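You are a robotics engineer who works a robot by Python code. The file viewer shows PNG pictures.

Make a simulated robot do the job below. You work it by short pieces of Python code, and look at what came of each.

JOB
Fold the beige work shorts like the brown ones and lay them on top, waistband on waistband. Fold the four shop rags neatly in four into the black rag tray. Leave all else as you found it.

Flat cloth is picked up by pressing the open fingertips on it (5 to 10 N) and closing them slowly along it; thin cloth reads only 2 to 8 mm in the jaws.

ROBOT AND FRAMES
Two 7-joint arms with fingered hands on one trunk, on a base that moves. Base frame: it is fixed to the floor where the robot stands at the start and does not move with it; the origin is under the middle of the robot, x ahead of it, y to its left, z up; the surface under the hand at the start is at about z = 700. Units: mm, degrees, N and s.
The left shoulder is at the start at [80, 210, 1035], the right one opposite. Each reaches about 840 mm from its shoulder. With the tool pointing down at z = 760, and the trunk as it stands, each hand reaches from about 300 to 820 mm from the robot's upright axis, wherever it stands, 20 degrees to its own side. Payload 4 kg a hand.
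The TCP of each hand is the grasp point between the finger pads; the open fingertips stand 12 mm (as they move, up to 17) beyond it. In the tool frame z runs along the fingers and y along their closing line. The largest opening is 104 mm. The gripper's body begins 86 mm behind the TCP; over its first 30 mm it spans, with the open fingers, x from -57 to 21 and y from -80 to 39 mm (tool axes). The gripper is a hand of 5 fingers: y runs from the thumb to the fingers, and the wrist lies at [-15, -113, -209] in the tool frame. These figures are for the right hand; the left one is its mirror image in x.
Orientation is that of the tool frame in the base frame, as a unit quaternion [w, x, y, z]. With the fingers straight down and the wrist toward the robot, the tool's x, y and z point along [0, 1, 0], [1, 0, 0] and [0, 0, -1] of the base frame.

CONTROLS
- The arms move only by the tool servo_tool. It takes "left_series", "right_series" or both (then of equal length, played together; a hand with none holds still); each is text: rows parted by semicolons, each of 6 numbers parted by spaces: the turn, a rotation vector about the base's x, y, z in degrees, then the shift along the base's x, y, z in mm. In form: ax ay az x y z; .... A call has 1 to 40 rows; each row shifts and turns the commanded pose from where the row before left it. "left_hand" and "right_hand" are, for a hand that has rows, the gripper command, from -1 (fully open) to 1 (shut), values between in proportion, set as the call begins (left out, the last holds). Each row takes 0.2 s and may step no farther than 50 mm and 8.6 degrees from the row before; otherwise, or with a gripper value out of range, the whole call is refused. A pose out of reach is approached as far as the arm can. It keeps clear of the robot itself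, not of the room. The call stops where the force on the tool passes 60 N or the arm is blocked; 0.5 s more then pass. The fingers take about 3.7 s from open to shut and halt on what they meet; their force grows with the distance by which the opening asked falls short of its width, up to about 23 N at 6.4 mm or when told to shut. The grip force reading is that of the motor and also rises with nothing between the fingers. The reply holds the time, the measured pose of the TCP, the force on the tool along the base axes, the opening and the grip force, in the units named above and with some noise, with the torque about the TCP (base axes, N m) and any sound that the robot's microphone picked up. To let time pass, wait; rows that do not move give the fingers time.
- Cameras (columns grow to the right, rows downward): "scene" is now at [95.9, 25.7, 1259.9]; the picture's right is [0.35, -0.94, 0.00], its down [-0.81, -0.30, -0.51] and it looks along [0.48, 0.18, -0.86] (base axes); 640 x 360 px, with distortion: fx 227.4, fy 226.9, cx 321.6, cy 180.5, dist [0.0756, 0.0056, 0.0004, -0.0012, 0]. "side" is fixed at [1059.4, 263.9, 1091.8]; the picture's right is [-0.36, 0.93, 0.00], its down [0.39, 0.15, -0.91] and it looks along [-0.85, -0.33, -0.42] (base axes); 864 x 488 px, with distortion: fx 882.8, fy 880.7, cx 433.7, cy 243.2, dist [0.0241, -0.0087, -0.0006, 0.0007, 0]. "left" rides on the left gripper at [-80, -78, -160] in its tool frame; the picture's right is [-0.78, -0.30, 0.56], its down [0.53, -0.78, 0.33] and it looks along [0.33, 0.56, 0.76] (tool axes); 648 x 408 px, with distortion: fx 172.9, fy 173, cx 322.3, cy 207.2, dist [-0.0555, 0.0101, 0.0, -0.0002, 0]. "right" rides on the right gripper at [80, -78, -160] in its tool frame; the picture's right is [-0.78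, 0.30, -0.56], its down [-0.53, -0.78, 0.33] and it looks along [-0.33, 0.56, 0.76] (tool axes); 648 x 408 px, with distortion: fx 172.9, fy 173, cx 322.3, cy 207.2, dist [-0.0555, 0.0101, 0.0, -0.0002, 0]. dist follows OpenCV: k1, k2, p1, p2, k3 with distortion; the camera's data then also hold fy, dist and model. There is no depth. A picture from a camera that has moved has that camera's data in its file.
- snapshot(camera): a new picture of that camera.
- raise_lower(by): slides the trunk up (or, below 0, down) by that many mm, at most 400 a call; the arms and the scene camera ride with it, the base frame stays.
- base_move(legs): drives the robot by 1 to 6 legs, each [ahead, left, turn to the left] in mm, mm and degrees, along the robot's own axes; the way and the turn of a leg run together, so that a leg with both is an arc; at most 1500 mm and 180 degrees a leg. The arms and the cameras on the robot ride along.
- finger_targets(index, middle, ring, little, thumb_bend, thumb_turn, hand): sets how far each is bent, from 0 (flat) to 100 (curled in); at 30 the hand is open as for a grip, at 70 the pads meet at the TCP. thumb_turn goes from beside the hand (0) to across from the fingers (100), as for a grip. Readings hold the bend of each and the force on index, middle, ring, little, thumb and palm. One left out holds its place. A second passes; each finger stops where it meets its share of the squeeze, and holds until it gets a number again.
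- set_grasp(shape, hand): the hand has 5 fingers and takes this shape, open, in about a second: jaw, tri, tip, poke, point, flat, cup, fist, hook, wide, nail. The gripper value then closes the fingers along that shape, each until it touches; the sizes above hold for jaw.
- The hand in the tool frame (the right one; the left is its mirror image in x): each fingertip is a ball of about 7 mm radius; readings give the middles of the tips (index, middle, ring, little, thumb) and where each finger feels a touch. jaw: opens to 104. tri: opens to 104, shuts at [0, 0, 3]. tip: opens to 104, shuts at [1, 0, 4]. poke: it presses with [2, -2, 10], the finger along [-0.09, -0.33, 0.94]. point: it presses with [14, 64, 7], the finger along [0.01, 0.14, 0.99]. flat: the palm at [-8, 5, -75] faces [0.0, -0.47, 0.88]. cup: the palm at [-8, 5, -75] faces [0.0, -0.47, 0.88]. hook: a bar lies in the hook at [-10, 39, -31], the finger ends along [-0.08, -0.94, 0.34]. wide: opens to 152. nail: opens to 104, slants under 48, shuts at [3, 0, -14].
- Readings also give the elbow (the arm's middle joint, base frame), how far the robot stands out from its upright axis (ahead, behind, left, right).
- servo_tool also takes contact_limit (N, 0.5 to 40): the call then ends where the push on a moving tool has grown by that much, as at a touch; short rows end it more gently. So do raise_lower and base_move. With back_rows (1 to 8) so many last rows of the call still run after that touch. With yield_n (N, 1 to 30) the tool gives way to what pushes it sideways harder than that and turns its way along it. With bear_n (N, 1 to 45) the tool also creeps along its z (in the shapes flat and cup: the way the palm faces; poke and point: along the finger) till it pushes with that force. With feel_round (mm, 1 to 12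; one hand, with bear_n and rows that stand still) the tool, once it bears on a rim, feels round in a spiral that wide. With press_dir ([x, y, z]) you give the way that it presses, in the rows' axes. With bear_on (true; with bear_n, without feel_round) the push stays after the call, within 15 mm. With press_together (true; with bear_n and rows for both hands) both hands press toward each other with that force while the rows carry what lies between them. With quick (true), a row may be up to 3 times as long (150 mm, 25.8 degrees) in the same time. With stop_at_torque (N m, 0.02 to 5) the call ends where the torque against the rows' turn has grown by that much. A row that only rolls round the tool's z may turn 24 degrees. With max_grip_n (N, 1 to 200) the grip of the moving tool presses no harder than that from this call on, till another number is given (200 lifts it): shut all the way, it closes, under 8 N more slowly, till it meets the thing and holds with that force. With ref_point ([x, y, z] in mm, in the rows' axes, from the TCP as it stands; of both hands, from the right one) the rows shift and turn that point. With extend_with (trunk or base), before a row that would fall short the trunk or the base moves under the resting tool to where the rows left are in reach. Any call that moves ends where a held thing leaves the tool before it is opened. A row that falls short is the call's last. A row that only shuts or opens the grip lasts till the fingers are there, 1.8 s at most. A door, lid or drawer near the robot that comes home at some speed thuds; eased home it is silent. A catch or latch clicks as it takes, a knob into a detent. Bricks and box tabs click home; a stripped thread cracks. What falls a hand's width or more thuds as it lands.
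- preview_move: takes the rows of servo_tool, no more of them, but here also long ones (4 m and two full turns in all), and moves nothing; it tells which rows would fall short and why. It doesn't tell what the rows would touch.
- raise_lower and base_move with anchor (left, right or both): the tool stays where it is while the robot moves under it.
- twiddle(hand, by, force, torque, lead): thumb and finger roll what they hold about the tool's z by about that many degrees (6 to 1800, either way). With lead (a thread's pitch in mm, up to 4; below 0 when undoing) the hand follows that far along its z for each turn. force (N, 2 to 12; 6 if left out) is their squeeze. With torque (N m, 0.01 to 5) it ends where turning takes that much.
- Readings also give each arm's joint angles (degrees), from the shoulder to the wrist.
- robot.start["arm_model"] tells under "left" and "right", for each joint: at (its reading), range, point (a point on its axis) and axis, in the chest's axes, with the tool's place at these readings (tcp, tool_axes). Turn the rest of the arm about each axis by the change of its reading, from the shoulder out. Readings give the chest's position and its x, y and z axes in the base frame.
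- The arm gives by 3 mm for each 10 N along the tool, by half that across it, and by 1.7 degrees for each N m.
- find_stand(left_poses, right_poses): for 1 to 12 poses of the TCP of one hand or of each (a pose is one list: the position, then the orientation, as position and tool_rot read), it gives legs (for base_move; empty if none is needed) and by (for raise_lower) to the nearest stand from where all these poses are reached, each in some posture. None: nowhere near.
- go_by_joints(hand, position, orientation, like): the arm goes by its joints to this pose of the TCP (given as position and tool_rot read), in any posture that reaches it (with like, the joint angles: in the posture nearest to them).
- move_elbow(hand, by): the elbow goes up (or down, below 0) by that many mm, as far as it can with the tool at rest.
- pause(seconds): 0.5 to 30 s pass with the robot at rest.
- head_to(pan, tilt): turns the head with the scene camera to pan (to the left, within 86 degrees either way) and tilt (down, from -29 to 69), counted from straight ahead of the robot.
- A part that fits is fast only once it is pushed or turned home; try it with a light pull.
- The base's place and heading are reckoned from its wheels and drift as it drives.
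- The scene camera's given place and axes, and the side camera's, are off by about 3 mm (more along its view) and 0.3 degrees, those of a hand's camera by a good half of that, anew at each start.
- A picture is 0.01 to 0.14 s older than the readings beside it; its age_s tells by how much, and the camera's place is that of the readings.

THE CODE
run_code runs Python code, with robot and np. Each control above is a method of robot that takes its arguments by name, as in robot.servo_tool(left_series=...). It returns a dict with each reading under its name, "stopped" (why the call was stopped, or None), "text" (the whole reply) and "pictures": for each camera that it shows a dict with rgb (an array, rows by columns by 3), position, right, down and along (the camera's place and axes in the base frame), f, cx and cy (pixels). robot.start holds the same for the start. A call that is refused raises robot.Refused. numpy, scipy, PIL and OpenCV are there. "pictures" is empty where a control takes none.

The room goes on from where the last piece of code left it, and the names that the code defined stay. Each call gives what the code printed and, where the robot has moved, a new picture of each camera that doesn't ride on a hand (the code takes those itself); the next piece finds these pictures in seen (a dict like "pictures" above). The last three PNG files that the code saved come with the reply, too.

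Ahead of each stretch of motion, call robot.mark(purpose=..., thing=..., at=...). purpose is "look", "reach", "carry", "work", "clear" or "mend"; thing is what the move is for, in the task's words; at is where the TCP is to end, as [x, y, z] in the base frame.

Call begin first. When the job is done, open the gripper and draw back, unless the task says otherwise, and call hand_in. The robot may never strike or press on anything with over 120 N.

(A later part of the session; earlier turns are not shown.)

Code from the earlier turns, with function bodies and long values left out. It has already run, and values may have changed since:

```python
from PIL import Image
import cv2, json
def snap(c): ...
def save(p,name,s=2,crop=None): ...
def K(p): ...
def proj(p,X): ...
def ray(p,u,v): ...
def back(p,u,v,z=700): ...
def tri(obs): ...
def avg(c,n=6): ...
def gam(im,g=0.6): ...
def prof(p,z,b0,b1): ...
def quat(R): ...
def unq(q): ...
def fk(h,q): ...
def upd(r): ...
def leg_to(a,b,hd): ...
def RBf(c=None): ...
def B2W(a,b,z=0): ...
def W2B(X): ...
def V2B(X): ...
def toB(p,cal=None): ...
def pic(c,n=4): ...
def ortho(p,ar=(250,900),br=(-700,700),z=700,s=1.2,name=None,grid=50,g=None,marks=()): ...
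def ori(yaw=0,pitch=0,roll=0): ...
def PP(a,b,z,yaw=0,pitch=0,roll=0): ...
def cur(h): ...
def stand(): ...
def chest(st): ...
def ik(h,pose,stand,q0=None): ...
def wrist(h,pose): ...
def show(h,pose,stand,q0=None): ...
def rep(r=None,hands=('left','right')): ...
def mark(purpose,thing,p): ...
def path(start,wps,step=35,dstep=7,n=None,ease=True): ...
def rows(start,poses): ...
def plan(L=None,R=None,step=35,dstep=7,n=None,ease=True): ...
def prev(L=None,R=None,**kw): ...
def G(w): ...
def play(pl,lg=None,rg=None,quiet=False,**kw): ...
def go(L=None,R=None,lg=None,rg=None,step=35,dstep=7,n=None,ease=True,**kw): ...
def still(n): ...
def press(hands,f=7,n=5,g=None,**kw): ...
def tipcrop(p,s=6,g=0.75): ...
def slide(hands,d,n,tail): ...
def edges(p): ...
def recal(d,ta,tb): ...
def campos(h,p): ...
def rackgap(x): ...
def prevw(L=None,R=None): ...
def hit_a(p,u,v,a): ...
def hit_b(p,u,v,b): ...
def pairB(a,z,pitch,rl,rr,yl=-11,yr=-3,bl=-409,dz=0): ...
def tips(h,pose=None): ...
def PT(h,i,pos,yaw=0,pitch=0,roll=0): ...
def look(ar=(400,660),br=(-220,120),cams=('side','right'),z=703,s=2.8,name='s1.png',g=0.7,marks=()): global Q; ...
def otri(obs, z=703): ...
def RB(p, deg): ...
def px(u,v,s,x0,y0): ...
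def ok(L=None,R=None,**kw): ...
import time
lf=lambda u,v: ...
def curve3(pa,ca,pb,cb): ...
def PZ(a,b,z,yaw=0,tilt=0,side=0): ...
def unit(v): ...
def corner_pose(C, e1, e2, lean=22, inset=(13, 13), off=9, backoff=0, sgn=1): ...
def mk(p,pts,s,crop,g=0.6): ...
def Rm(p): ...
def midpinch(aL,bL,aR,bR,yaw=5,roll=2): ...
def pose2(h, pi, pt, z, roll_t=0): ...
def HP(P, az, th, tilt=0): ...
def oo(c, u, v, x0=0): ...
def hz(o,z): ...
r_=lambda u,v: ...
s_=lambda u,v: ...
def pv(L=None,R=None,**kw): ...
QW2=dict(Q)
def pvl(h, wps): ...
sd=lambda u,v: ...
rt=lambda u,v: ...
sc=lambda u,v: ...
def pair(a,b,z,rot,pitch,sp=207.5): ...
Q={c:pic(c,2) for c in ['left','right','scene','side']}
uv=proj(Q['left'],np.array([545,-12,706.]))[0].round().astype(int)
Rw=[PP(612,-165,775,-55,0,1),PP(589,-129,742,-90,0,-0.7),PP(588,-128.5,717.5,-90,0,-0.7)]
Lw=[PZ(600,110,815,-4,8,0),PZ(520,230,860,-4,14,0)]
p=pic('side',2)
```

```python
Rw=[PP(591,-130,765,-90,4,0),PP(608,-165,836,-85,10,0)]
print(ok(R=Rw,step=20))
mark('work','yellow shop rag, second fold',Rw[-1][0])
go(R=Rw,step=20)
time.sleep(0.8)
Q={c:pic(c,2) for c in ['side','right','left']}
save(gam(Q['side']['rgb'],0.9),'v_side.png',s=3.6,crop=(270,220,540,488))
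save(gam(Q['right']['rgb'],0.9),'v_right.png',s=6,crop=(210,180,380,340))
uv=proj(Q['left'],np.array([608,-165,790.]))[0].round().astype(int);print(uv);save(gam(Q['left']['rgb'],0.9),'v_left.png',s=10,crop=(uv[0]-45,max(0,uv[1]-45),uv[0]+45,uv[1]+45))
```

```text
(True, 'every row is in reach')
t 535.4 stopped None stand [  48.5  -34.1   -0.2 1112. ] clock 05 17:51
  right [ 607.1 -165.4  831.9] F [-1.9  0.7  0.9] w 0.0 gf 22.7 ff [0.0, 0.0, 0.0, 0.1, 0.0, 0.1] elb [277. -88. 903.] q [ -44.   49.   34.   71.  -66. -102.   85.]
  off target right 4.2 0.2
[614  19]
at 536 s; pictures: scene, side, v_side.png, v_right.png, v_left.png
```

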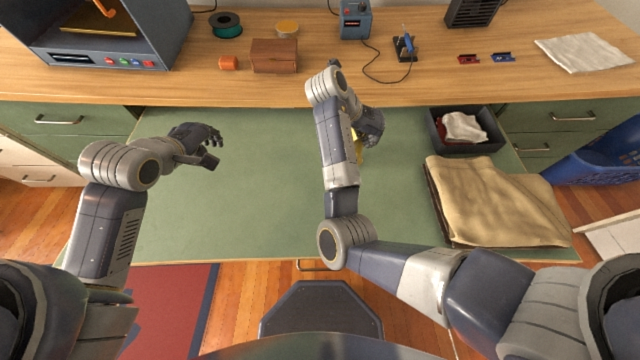

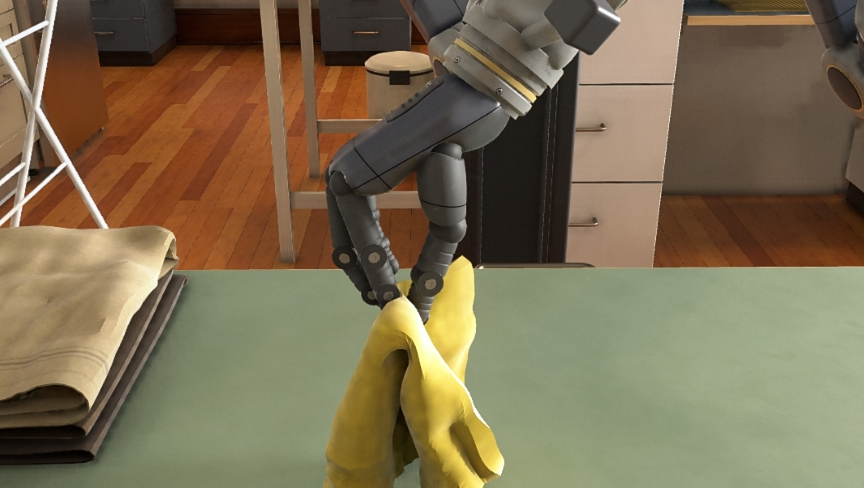

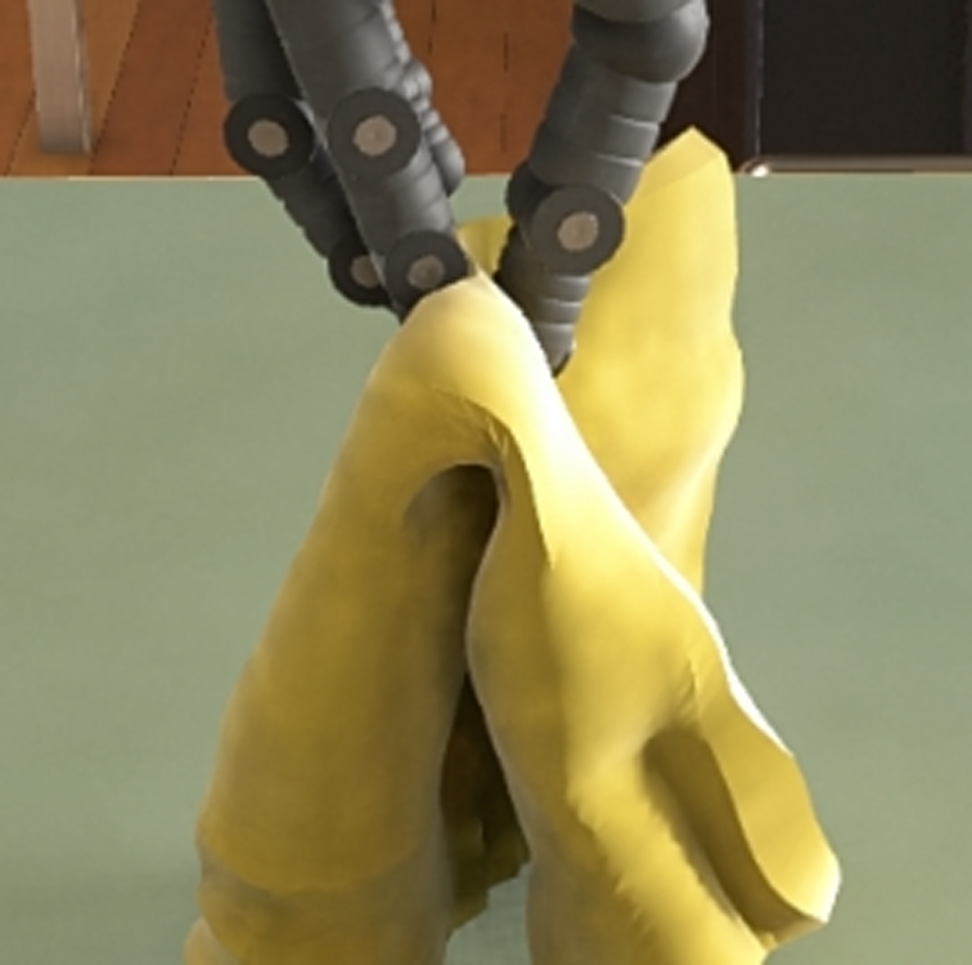

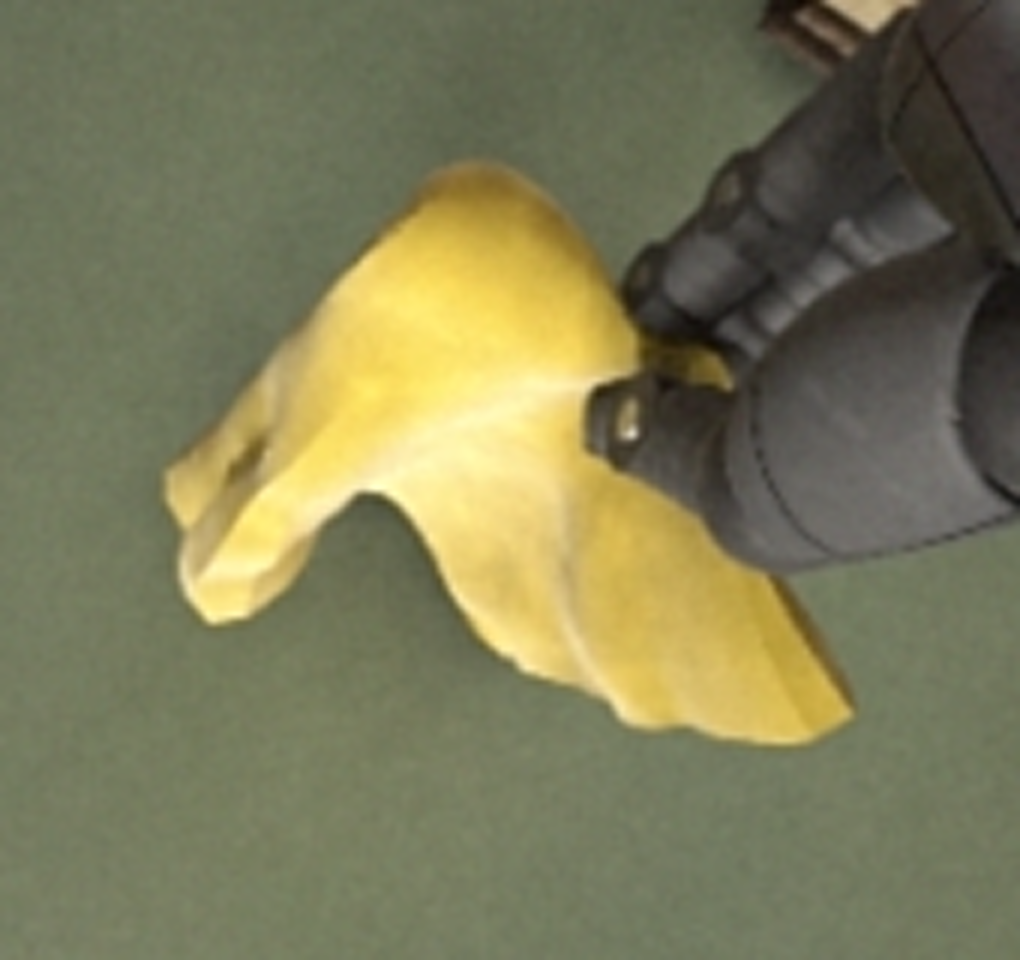

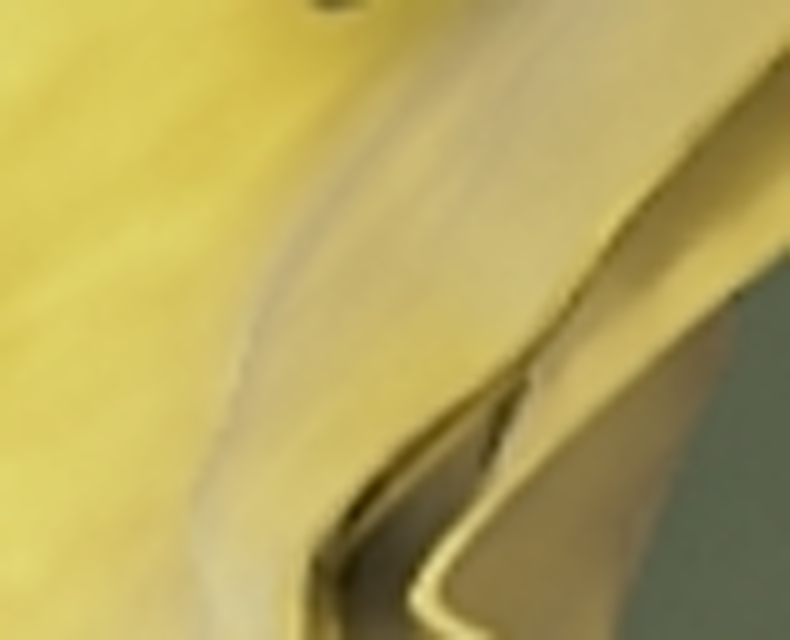

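```python
R5=[PP(676,-285,846,-82,11),PP(700,-365,842,-81,11),PP(706,-420,826,-81,11),PP(712,-487,801,-81,11),PP(717,-533,777,-81,11,1),PP(719,-560,759,-81,11,2)]
print(ok(R=R5,step=20))
mark('carry','yellow shop rag into the black rag tray',R5[-1][0])
go(R=R5,step=20)
Q={c:pic(c,4) for c in ['right','scene']}
save(gam(Q['right']['rgb'],0.8),'v_right.png',s=4,crop=(180,120,440,360))
save(gam(Q['scene']['rgb'],0.7),'v_scene.png',s=6,crop=(390,70,540,190))
```

```text
(True, 'every row is in reach')
t 542.8 stopped None stand [  48.5  -34.1   -0.2 1112.5] clock 05 17:53
  right [ 719.3 -560.8  758.7] F [-1.3  1.2  2.1] w 0.0 gf 23.2 ff [0.1, 0.1, 0.0, 0.0, 0.1, 0.0] elb [ 388. -301.  970.] q [ 14.  65.  37.  25. -59. -56.  64.]
at 543 s; pictures: scene, side, v_right.png, v_scene.png
```

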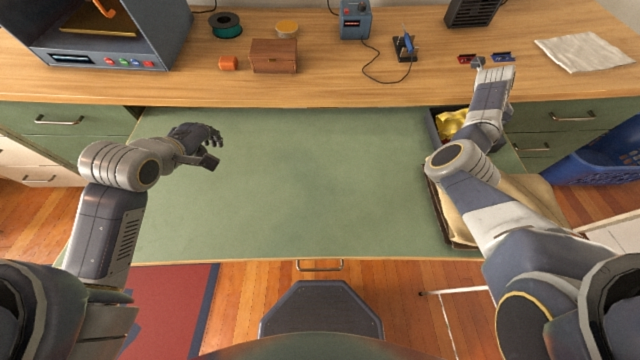

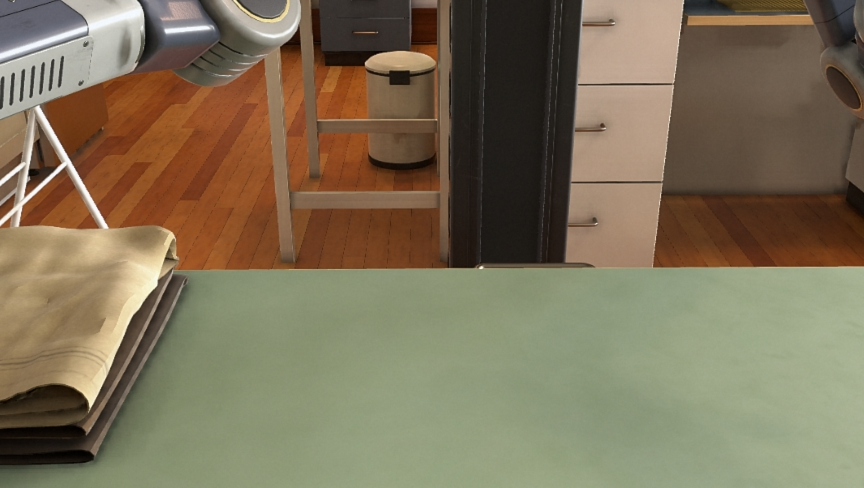

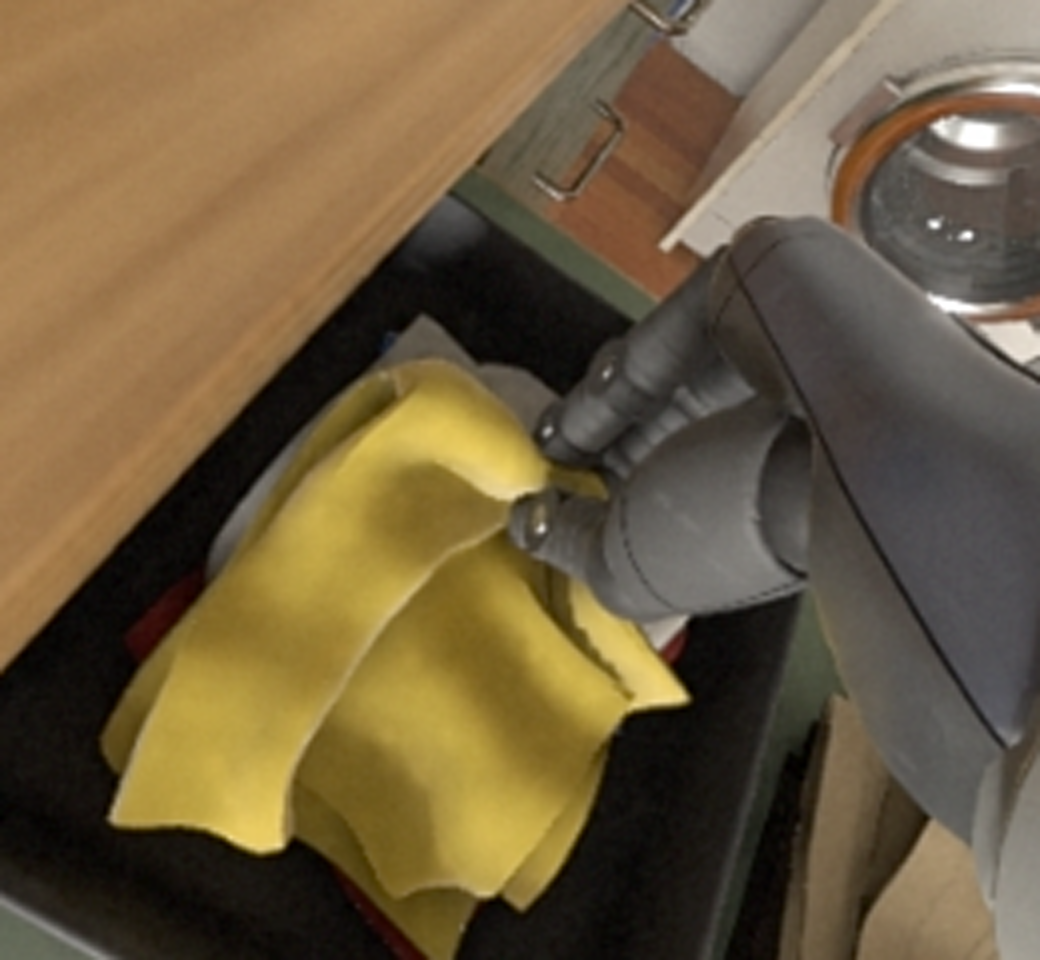

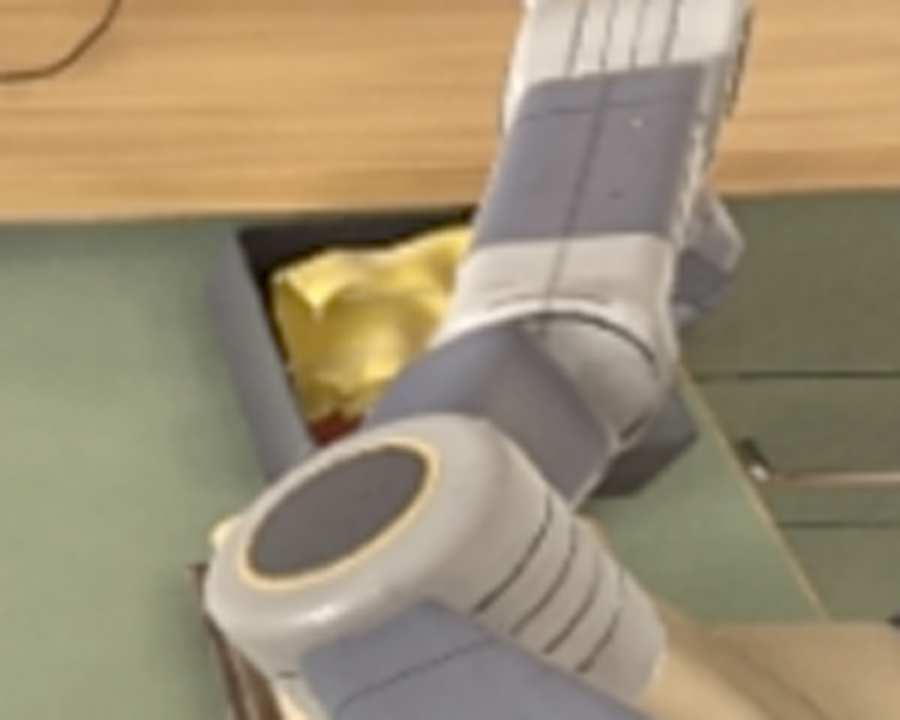

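```python
mark('clear','yellow shop rag',(704,-580,825))
go(R=[PP(719,-572,762,-81,11,1)],rg=G(22),n=5,quiet=True)
go(R=[PP(719,-588,770,-81,11),PP(716,-597,788,-80,11),PP(704,-585,826,-78,11)],step=14)
Q={c:pic(c,6) for c in ['right','scene']};QY2=dict(Q)
save(gam(Q['right']['rgb'],0.9),'v_right.png',s=5,crop=(180,180,390,380))
Image.fromarray(np.hstack([ortho(Q['right'],ar=(610,850),br=(-670,-400),z=752,s=3.2,g=0.9),ortho(Q['scene'],ar=(610,850),br=(-670,-400),z=752,s=3.2,g=0.9)])).save('s1.png')
```

```text
t 547.1 stopped None stand [  48.5  -34.1   -0.2 1112.1] clock 05 17:54
  right [ 704.9 -586.4  826.8] F [-1.6 -0.7 -0.3] w 23.6 gf 0.0 ff [0.0, 0.0, 0.0, 0.1, 0.0, 0.0] elb [ 393. -293.  976.] q [ 13.  66.  40.  38. -56. -61.  49.]
at 547 s; pictures: scene, side, v_right.png, s1.png
```

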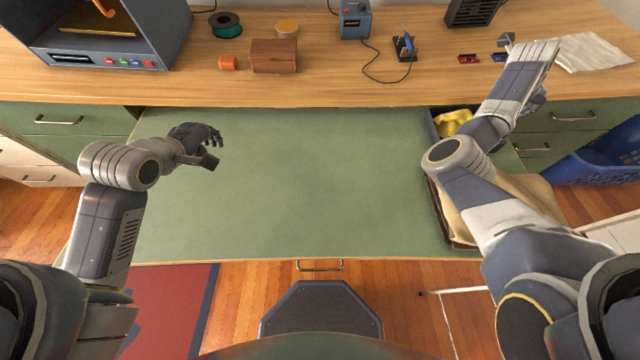

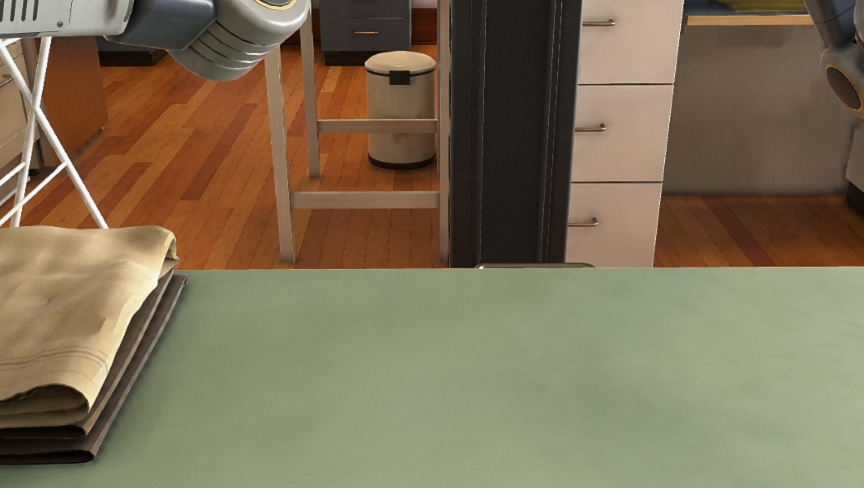

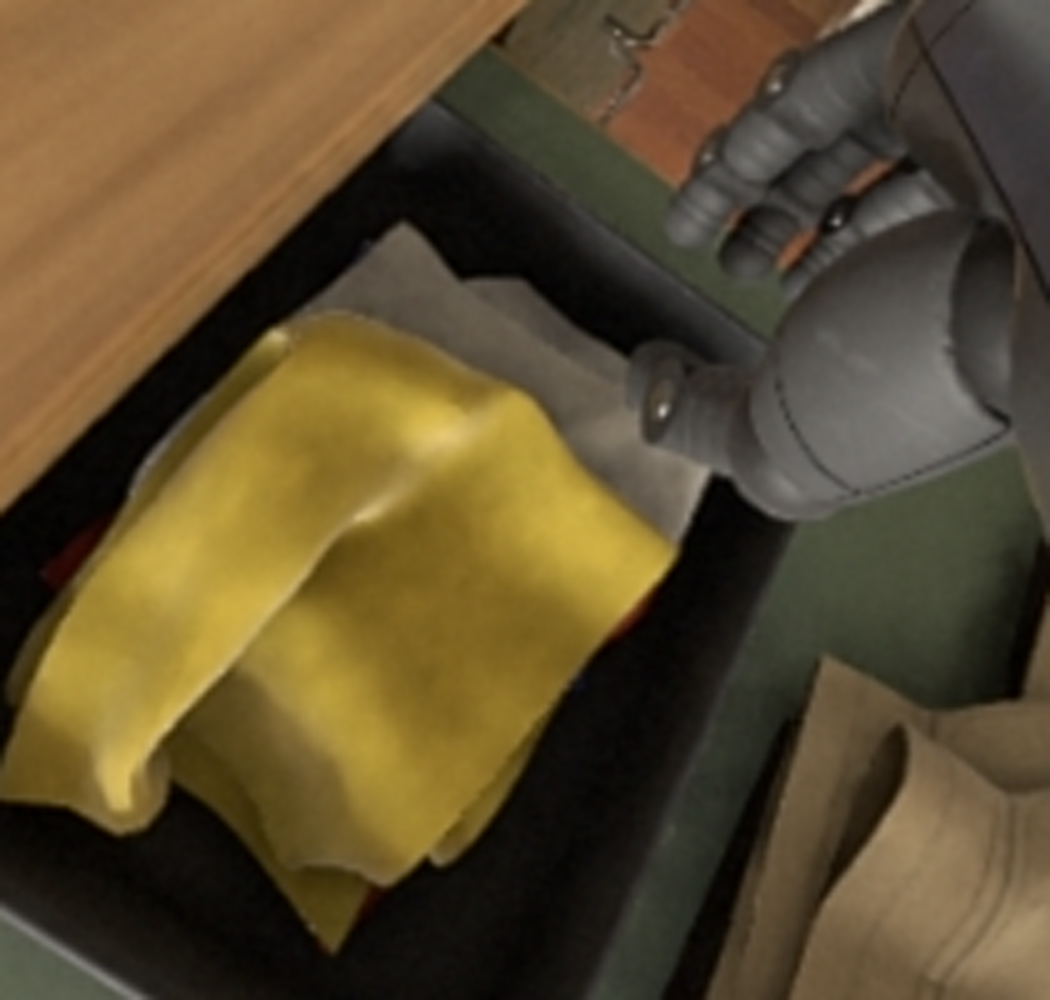

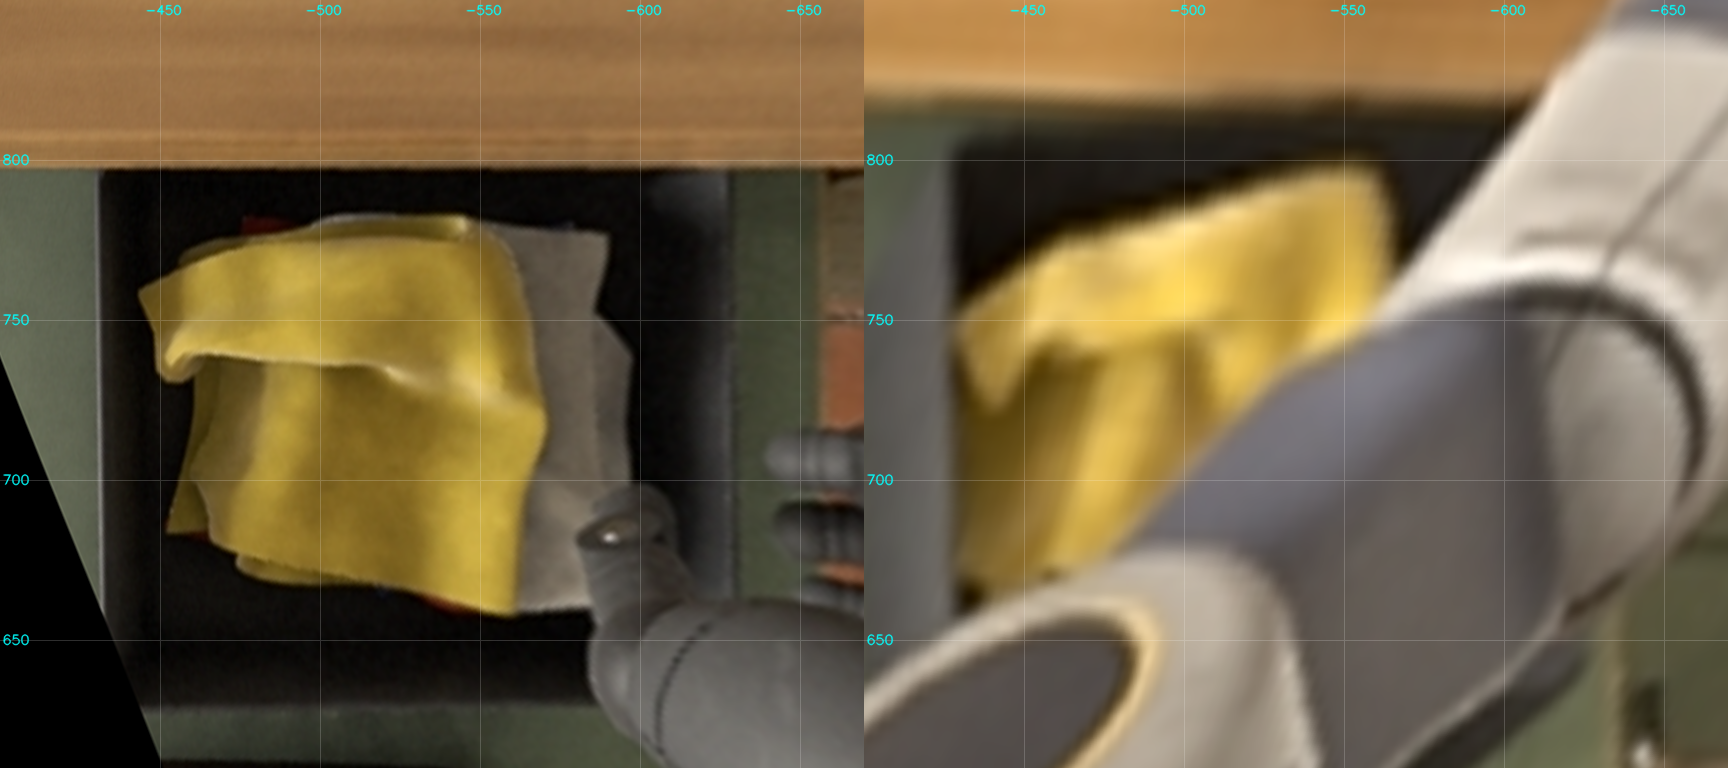

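```python
print(Q['right']['position'],Q['scene']['position'])
for nm,r,s in [('FL tip',(758,-444),(750,-429)),('loop',(731,-454),(722,-441)),('pleat L',(740,-465),(745,-455)),('pleat mid',(736,-510),(746,-503)),('far crown',(781,-548),(799,-555)),('far edge',(773,-490),(781,-485)),('near-left',(678,-468),(668,-455))]:
    print(nm,otri([(Q['right'],r),(Q['scene'],(s[0],s[1]-5))],z=752))
save(gam(Q['scene']['rgb'],0.9),'v_scene.png',s=16,crop=(425,100,485,150))
p=pic('left',6);uv=proj(p,np.array([720,-520,755.]))[0];print(uv)
```

```text
[ 734.  -494.2  997.2] [ 151.9  -35.7 1337.5]
FL tip (array([ 759.6, -441.3,  741.9]), array([0.8, 0.8]))
loop (array([ 730.9, -452.5,  742.8]), array([0., 0.]))
pleat L (array([ 742.3, -462.3,  752.1]), array([3.5, 3.5]))
pleat mid (array([ 738.2, -506.6,  757.7]), array([3.8, 3.8]))
far crown (array([ 777.7, -543.4,  771.1]), array([0.5, 0.5]))
far edge (array([ 774. , -488.1,  756.6]), array([2.6, 2.6]))
near-left (array([ 676. , -466.9,  742.8]), array([0.2, 0.2]))
[nan nan]
at 547 s; pictures: v_scene.png
```

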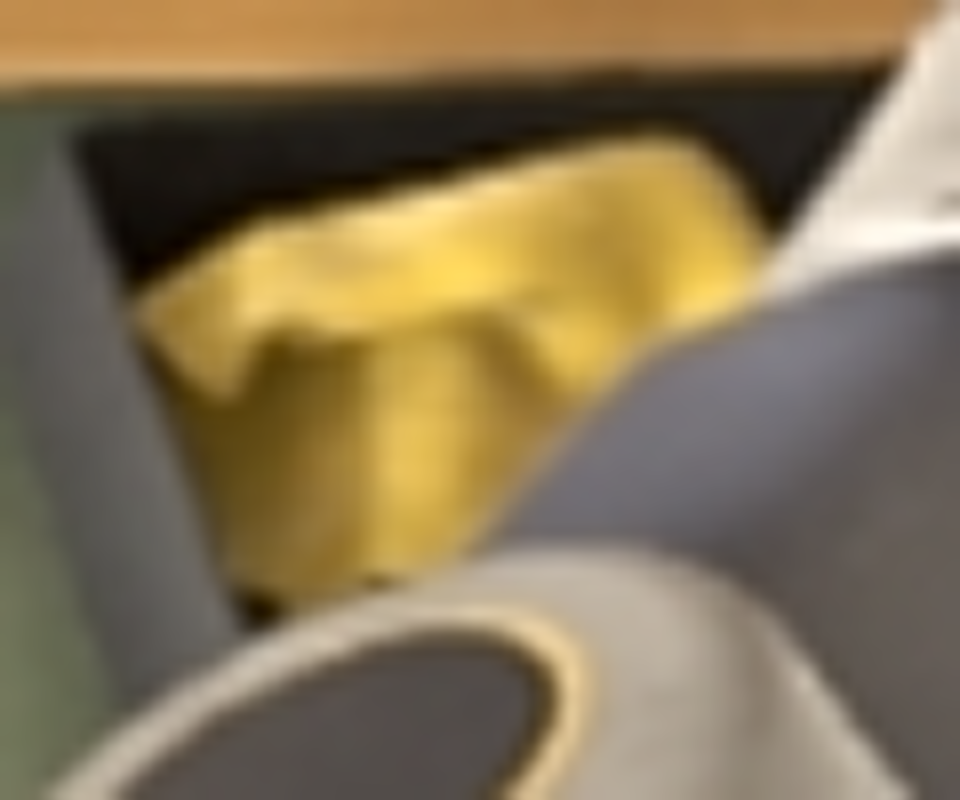

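```python
T0=np.array([[6,10,4],[-11,10,4],[-27,11,0],[-42,13,-12],[0,-11,3.]])
B=[PP(700,-530,822,-58,16,-5),PP(708,-472,785,-35,20,-12),PP(714,-468,761,-35,20,-12),PP(754,-469,762,-35,20,-12),PP(752,-480,790,-35,20,-8)]
for q in B[2:4]: print((q[0]+q[1].apply(T0)).round(1).tolist())
# knuckle / hand outline against the bench edge (a=788, z 777..806)
K=np.array([[15,18,0],[16,32,-25],[17,48,-55],[21,45,-86],[-57,45,-86],[-20,50,-55]])
print((B[3][0]+B[3][1].apply(K)).round())
print(pv(R=B,step=16)[:100])
```

```text
[[726.3, -468.8, 761.4], [717.1, -483.1, 761.0], [707.9, -496.3, 764.7], [697.3, -507.6, 776.2], [706.6, -463.1, 753.9]]
[[766.3, -469.8, 762.4], [757.1, -484.1, 762.0], [747.9, -497.3, 765.7], [737.3, -508.6, 777.2], [746.6, -464.1, 754.9]]
[[ 776. -465.  769.]
 [ 779. -467.  798.]
 [ 781. -468.  832.]
 [ 771. -457.  859.]
 [ 729. -523.  858.]
 [ 763. -500.  832.]]
every row is in reach
right fingertips at the last pose, as now bent (base frame): [[901.0, -158.0,
at 547 s; pictures: scene, side
```

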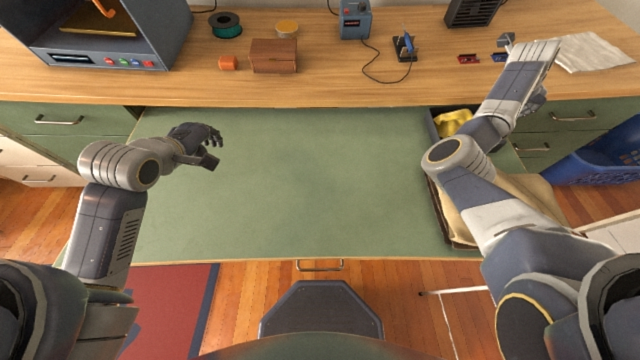

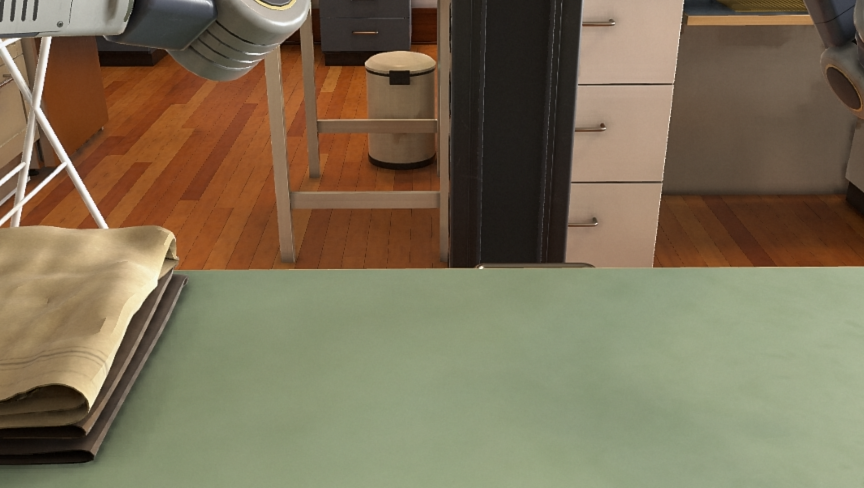

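```python
B1=[PP(700,-530,822,-58,16,-5),PP(706,-470,783,-35,18,-12),PP(713,-465,757.5,-35,18,-12)]
mark('work','yellow shop rag, ruck smoothed',(753,-466,759))
go(R=B1,rg=G(4),step=20)
print(tips('right').round(1))
p1=pic('right',3)
go(R=[PP(753,-466,759,-35,18,-12)],n=6,contact_limit=8)
p=pic('right',3)
Image.fromarray(np.hstack([cv2.resize(gam(q['rgb'],0.8)[150:330,240:440],None,fx=4.4,fy=4.4,interpolation=cv2.INTER_CUBIC) for q in (p1,p)])).save('s1.png')
```

```text
t 549.5 stopped None stand [  48.6  -34.2   -0.2 1112.1] clock 05 17:56
  right [ 712.5 -463.9  757.2] F [-3.  -0.7  1.5] w 3.3 gf 0.1 ff [0.0, 0.0, 0.1, 0.0, 0.0, 0.0] elb [ 293. -227.  861.] q [ -3.  36.  35.  65. -25. -38.   6.]
[[ 724.1 -464.2  757.3]
 [ 715.1 -478.8  756.4]
 [ 704.9 -492.1  760.7]
 [ 695.4 -503.1  772.7]
 [ 706.2 -458.8  750.1]]
t 552.3 stopped None stand [  48.5  -34.1   -0.2 1112.2] clock 05 17:56
  right [ 751.9 -466.3  757.7] F [-1.3  0.5  2.3] w 3.3 gf 0.0 ff [0.0, 0.0, 0.0, 0.1, 0.0, 0.0] elb [ 327. -233.  886.] q [ -1.  44.  36.  53. -32. -33.   9.]
at 552 s; pictures: scene, side, s1.png
```

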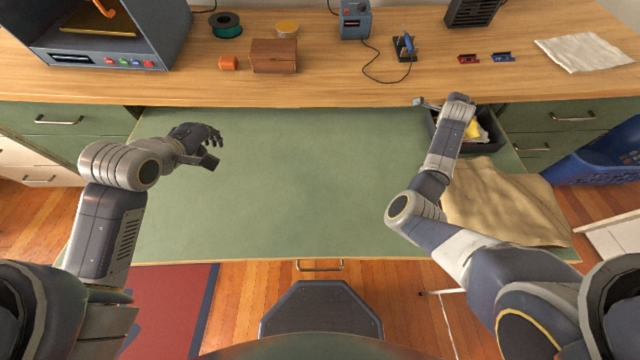

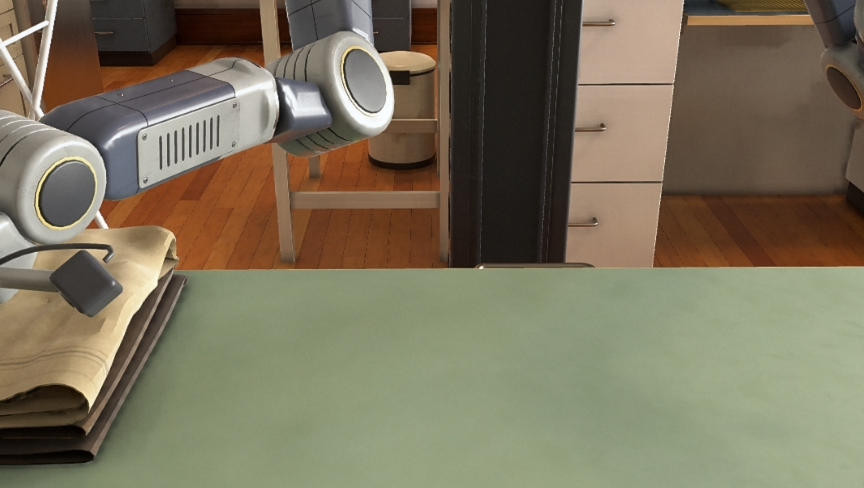

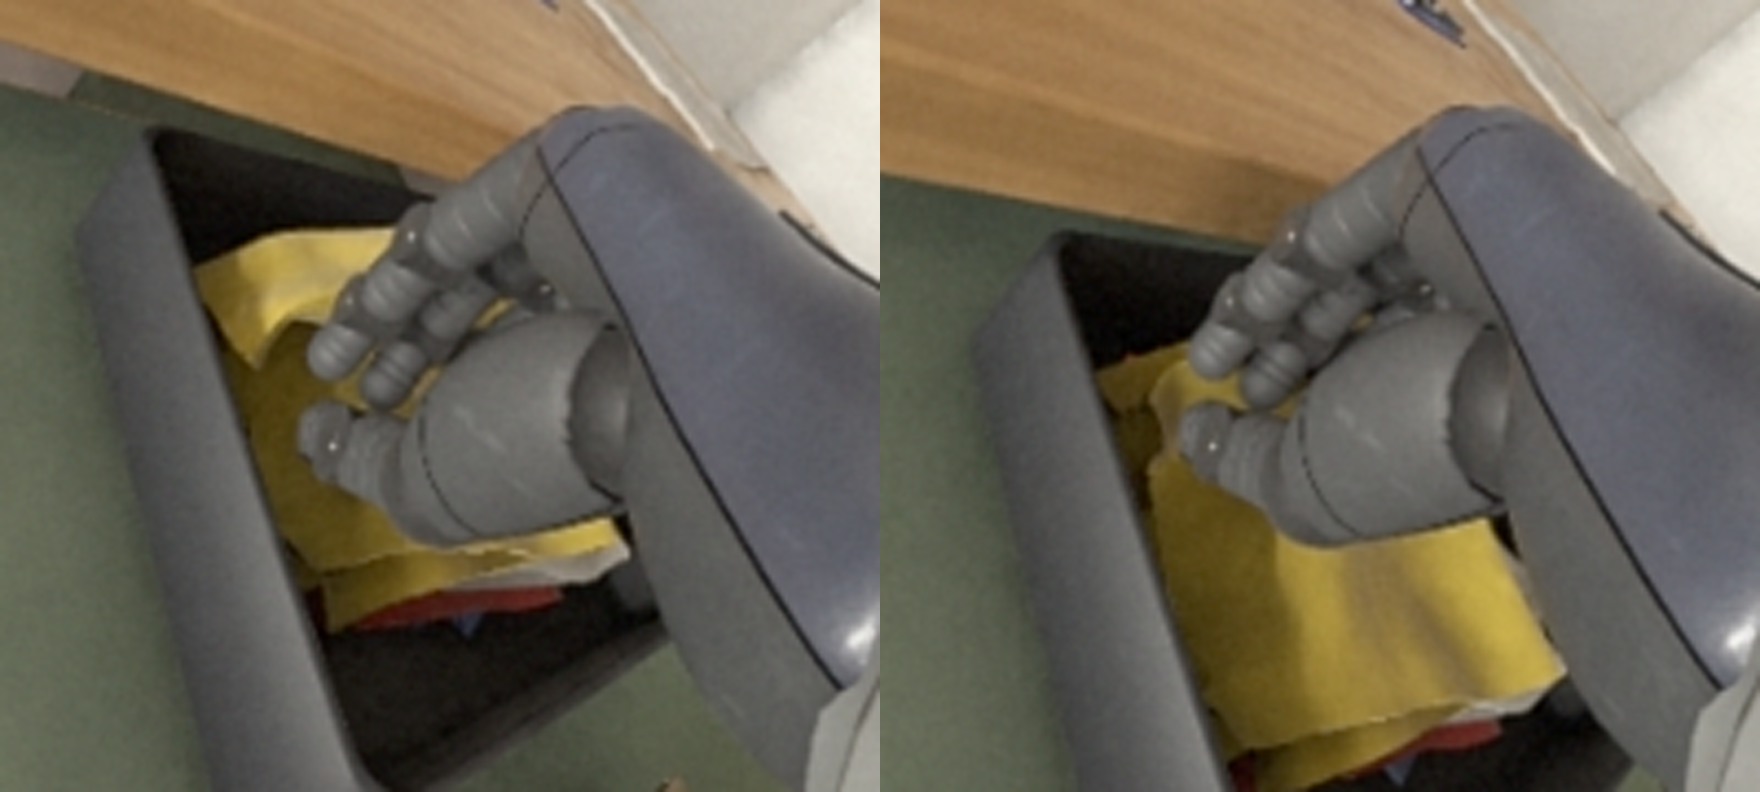

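```python
B2=[PP(750,-470,784,-35,18,-10),PP(738,-548,812,-38,20,-4)]
print(ok(R=B2,step=18))
mark('work','yellow shop rag, fold patted down',(750,-545,755))
go(R=B2,step=18)
Q={c:pic(c,6) for c in ['right','scene']}
save(gam(Q['right']['rgb'],0.8),'v_right.png',s=6,crop=(240,190,420,350))
Image.fromarray(np.hstack([ortho(Q['right'],ar=(610,850),br=(-670,-400),z=752,s=3.2,g=0.9),ortho(Q['scene'],ar=(610,850),br=(-670,-400),z=752,s=3.2,g=0.9)])).save('s1.png')
print(Q['right']['position'])
```

```text
(True, 'every row is in reach')
t 554.4 stopped None stand [  48.5  -34.1   -0.2 1112.2] clock 05 17:57
  right [ 738.2 -548.2  812.8] F [-2.4 -0.1  0.1] w 3.3 gf 0.0 ff [0.0, 0.0, 0.0, 0.1, 0.1, 0.1] elb [ 354. -279.  915.] q [ 11.  52.  37.  53. -16. -43.  -5.]
[ 672.6 -426.1  951.3]
at 554 s; pictures: scene, side, v_right.png, s1.png
```

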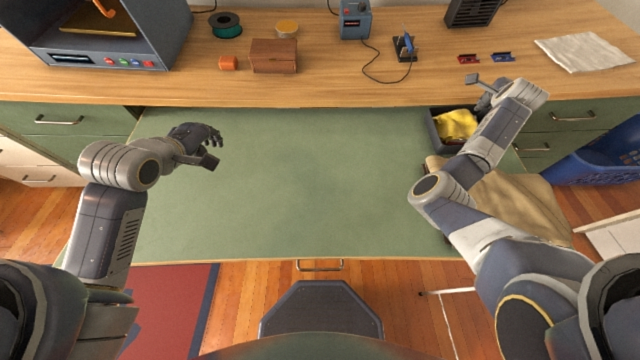

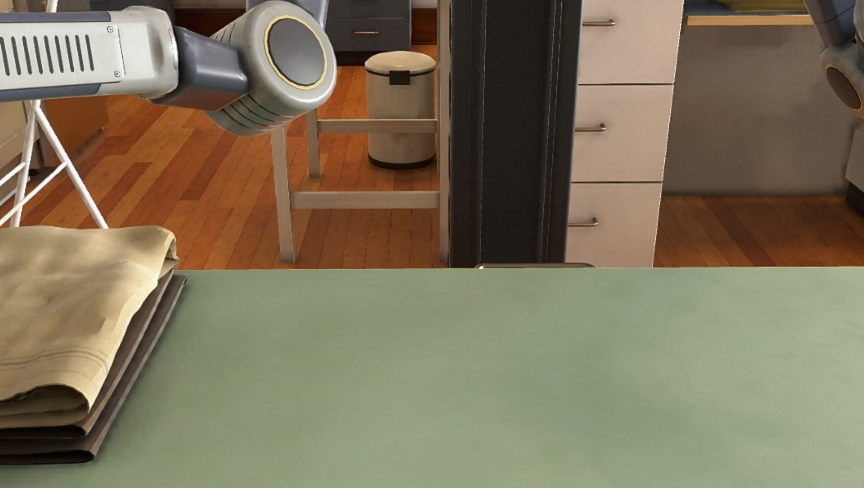

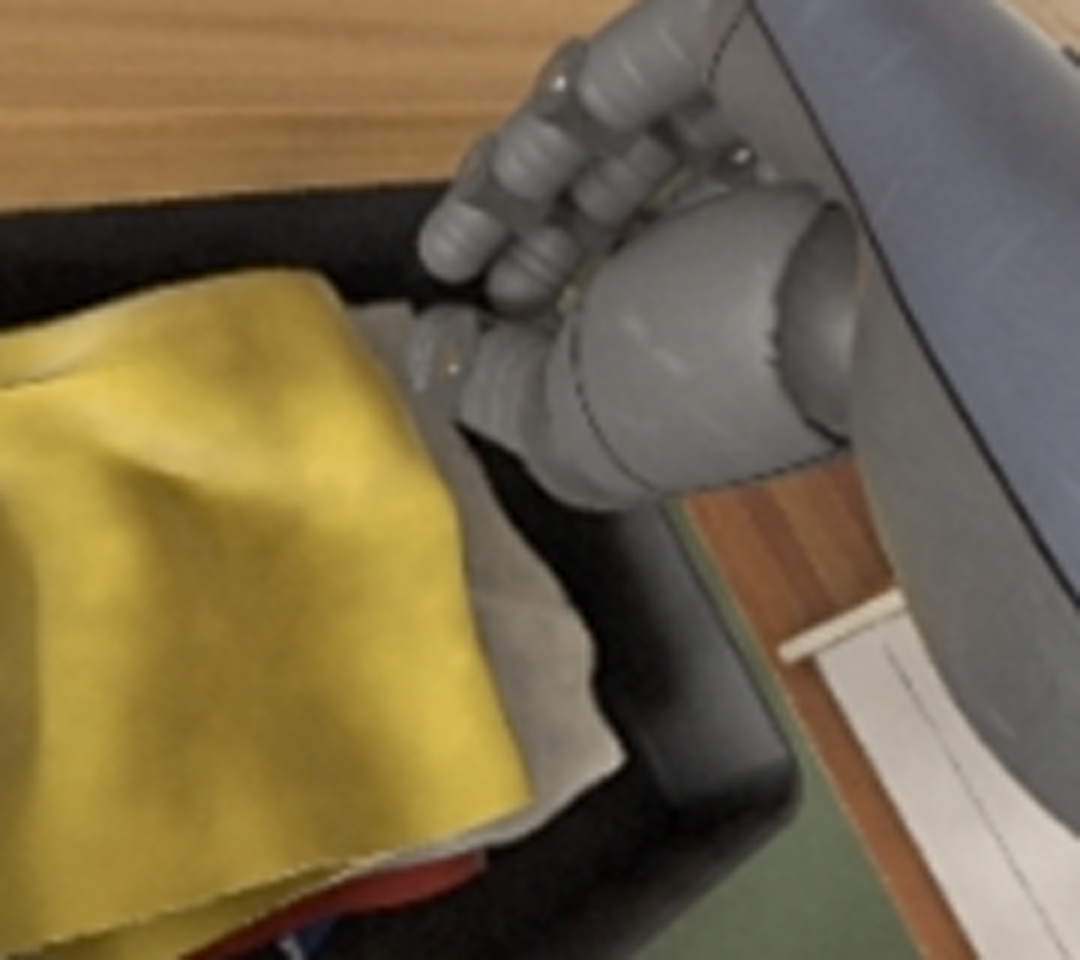

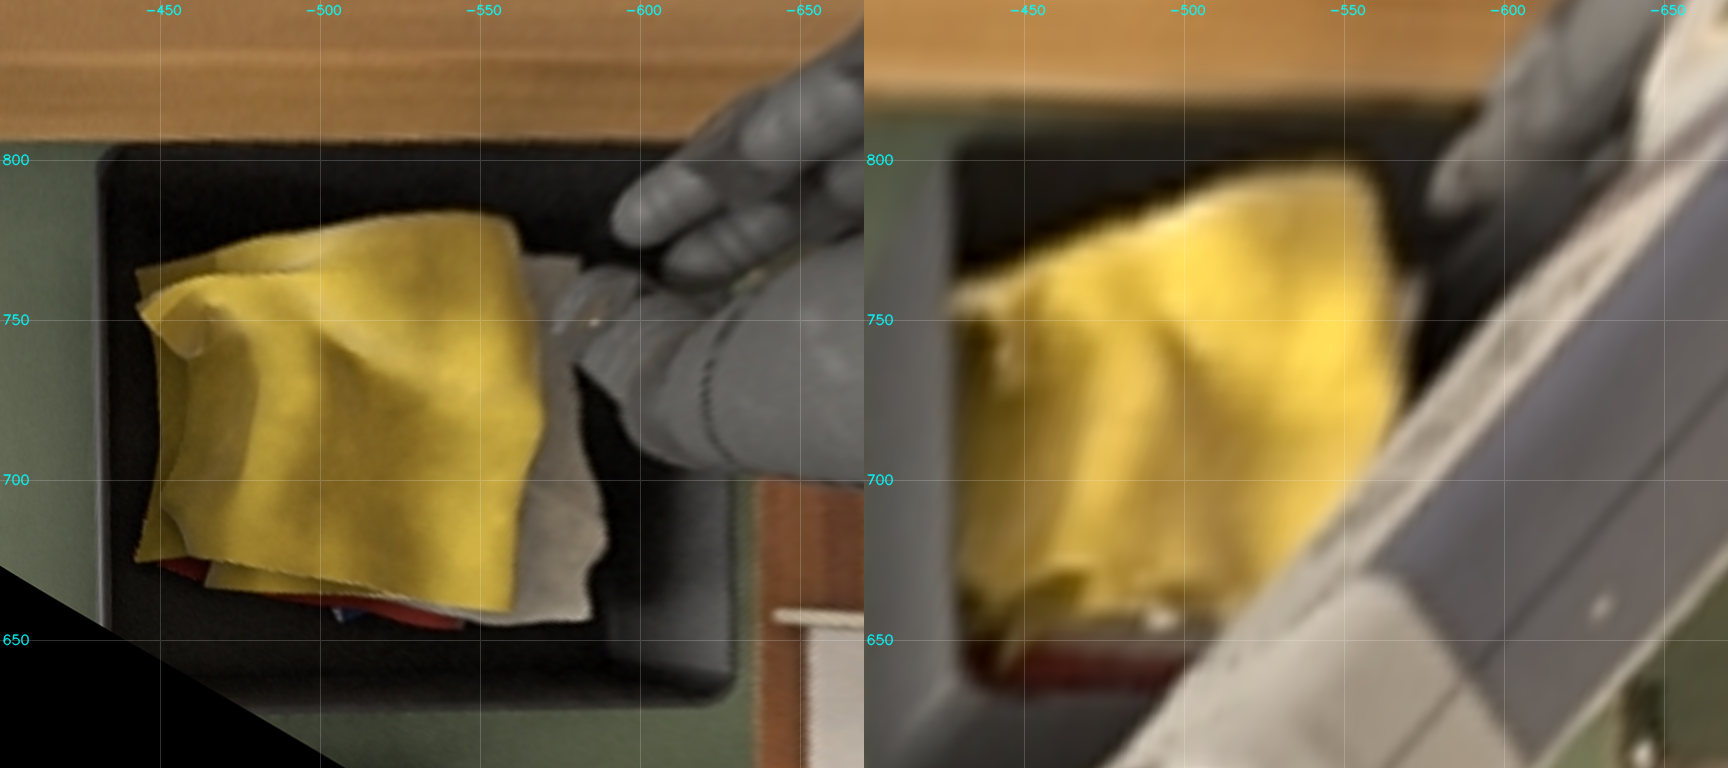

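```python
q1=PP(749,-540,783,-36,19,-4);q2=PP(750,-540,728,-36,19,-4)
print(ok(R=[q1,q2],step=14))
go(R=[q1],n=3,quiet=True)
r=go(R=[q2],n=8,contact_limit=7,ease=False);print(r['text'][:300])
print(tips('right').round(1))
p=pic('right',3);save(gam(p['rgb'],0.8),'v_right.png',s=5,crop=(220,170,420,350))
```

```text
(True, 'every row is in reach')
t 558.4 stopped stopped in row 8 (right hand): the force on the tool changed by as much as was asked; the commanded pose now lies on the row's line, as far along as the tool got stand [  48.6  -34.2   -0.2 1112.2] clock 05 17:58
  right [ 750.7 -540.9  735. ] F [-1.6  1.4  5.8] w 4.1 gf 0.1 ff [0.0, 0.0, 0.0, 0.1, 0.0, 0.0] elb [ 348. -291.  911.] q [ 14.  51.  36.  38. -16. -29.  -5.]
  off target right 7.1 0.4
time_s: 558.4
left_position: [401.2, 409.5, 859.9]
left_tool_rot: [0.071, 0.581, 0.805, 0.099]
left_wrist_force: [1.8, -0.6, 0.7]
left_torque: [-0.05, 0.35, 0.01]
left_gripper_width: 39.5
left_gripper_force: 0.0
left_shape: jaw
left_bend: [55.0, 54.0, 55.0, 55.0, 55.0, 100.0]
left_finger forces: [0.
[[ 762.3 -541.4  735.2]
 [ 753.  -555.6  732.2]
 [ 742.6 -569.1  734.3]
 [ 732.5 -581.5  744.6]
 [ 744.4 -535.7  729.5]]
at 558 s; pictures: scene, side, v_right.png
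```

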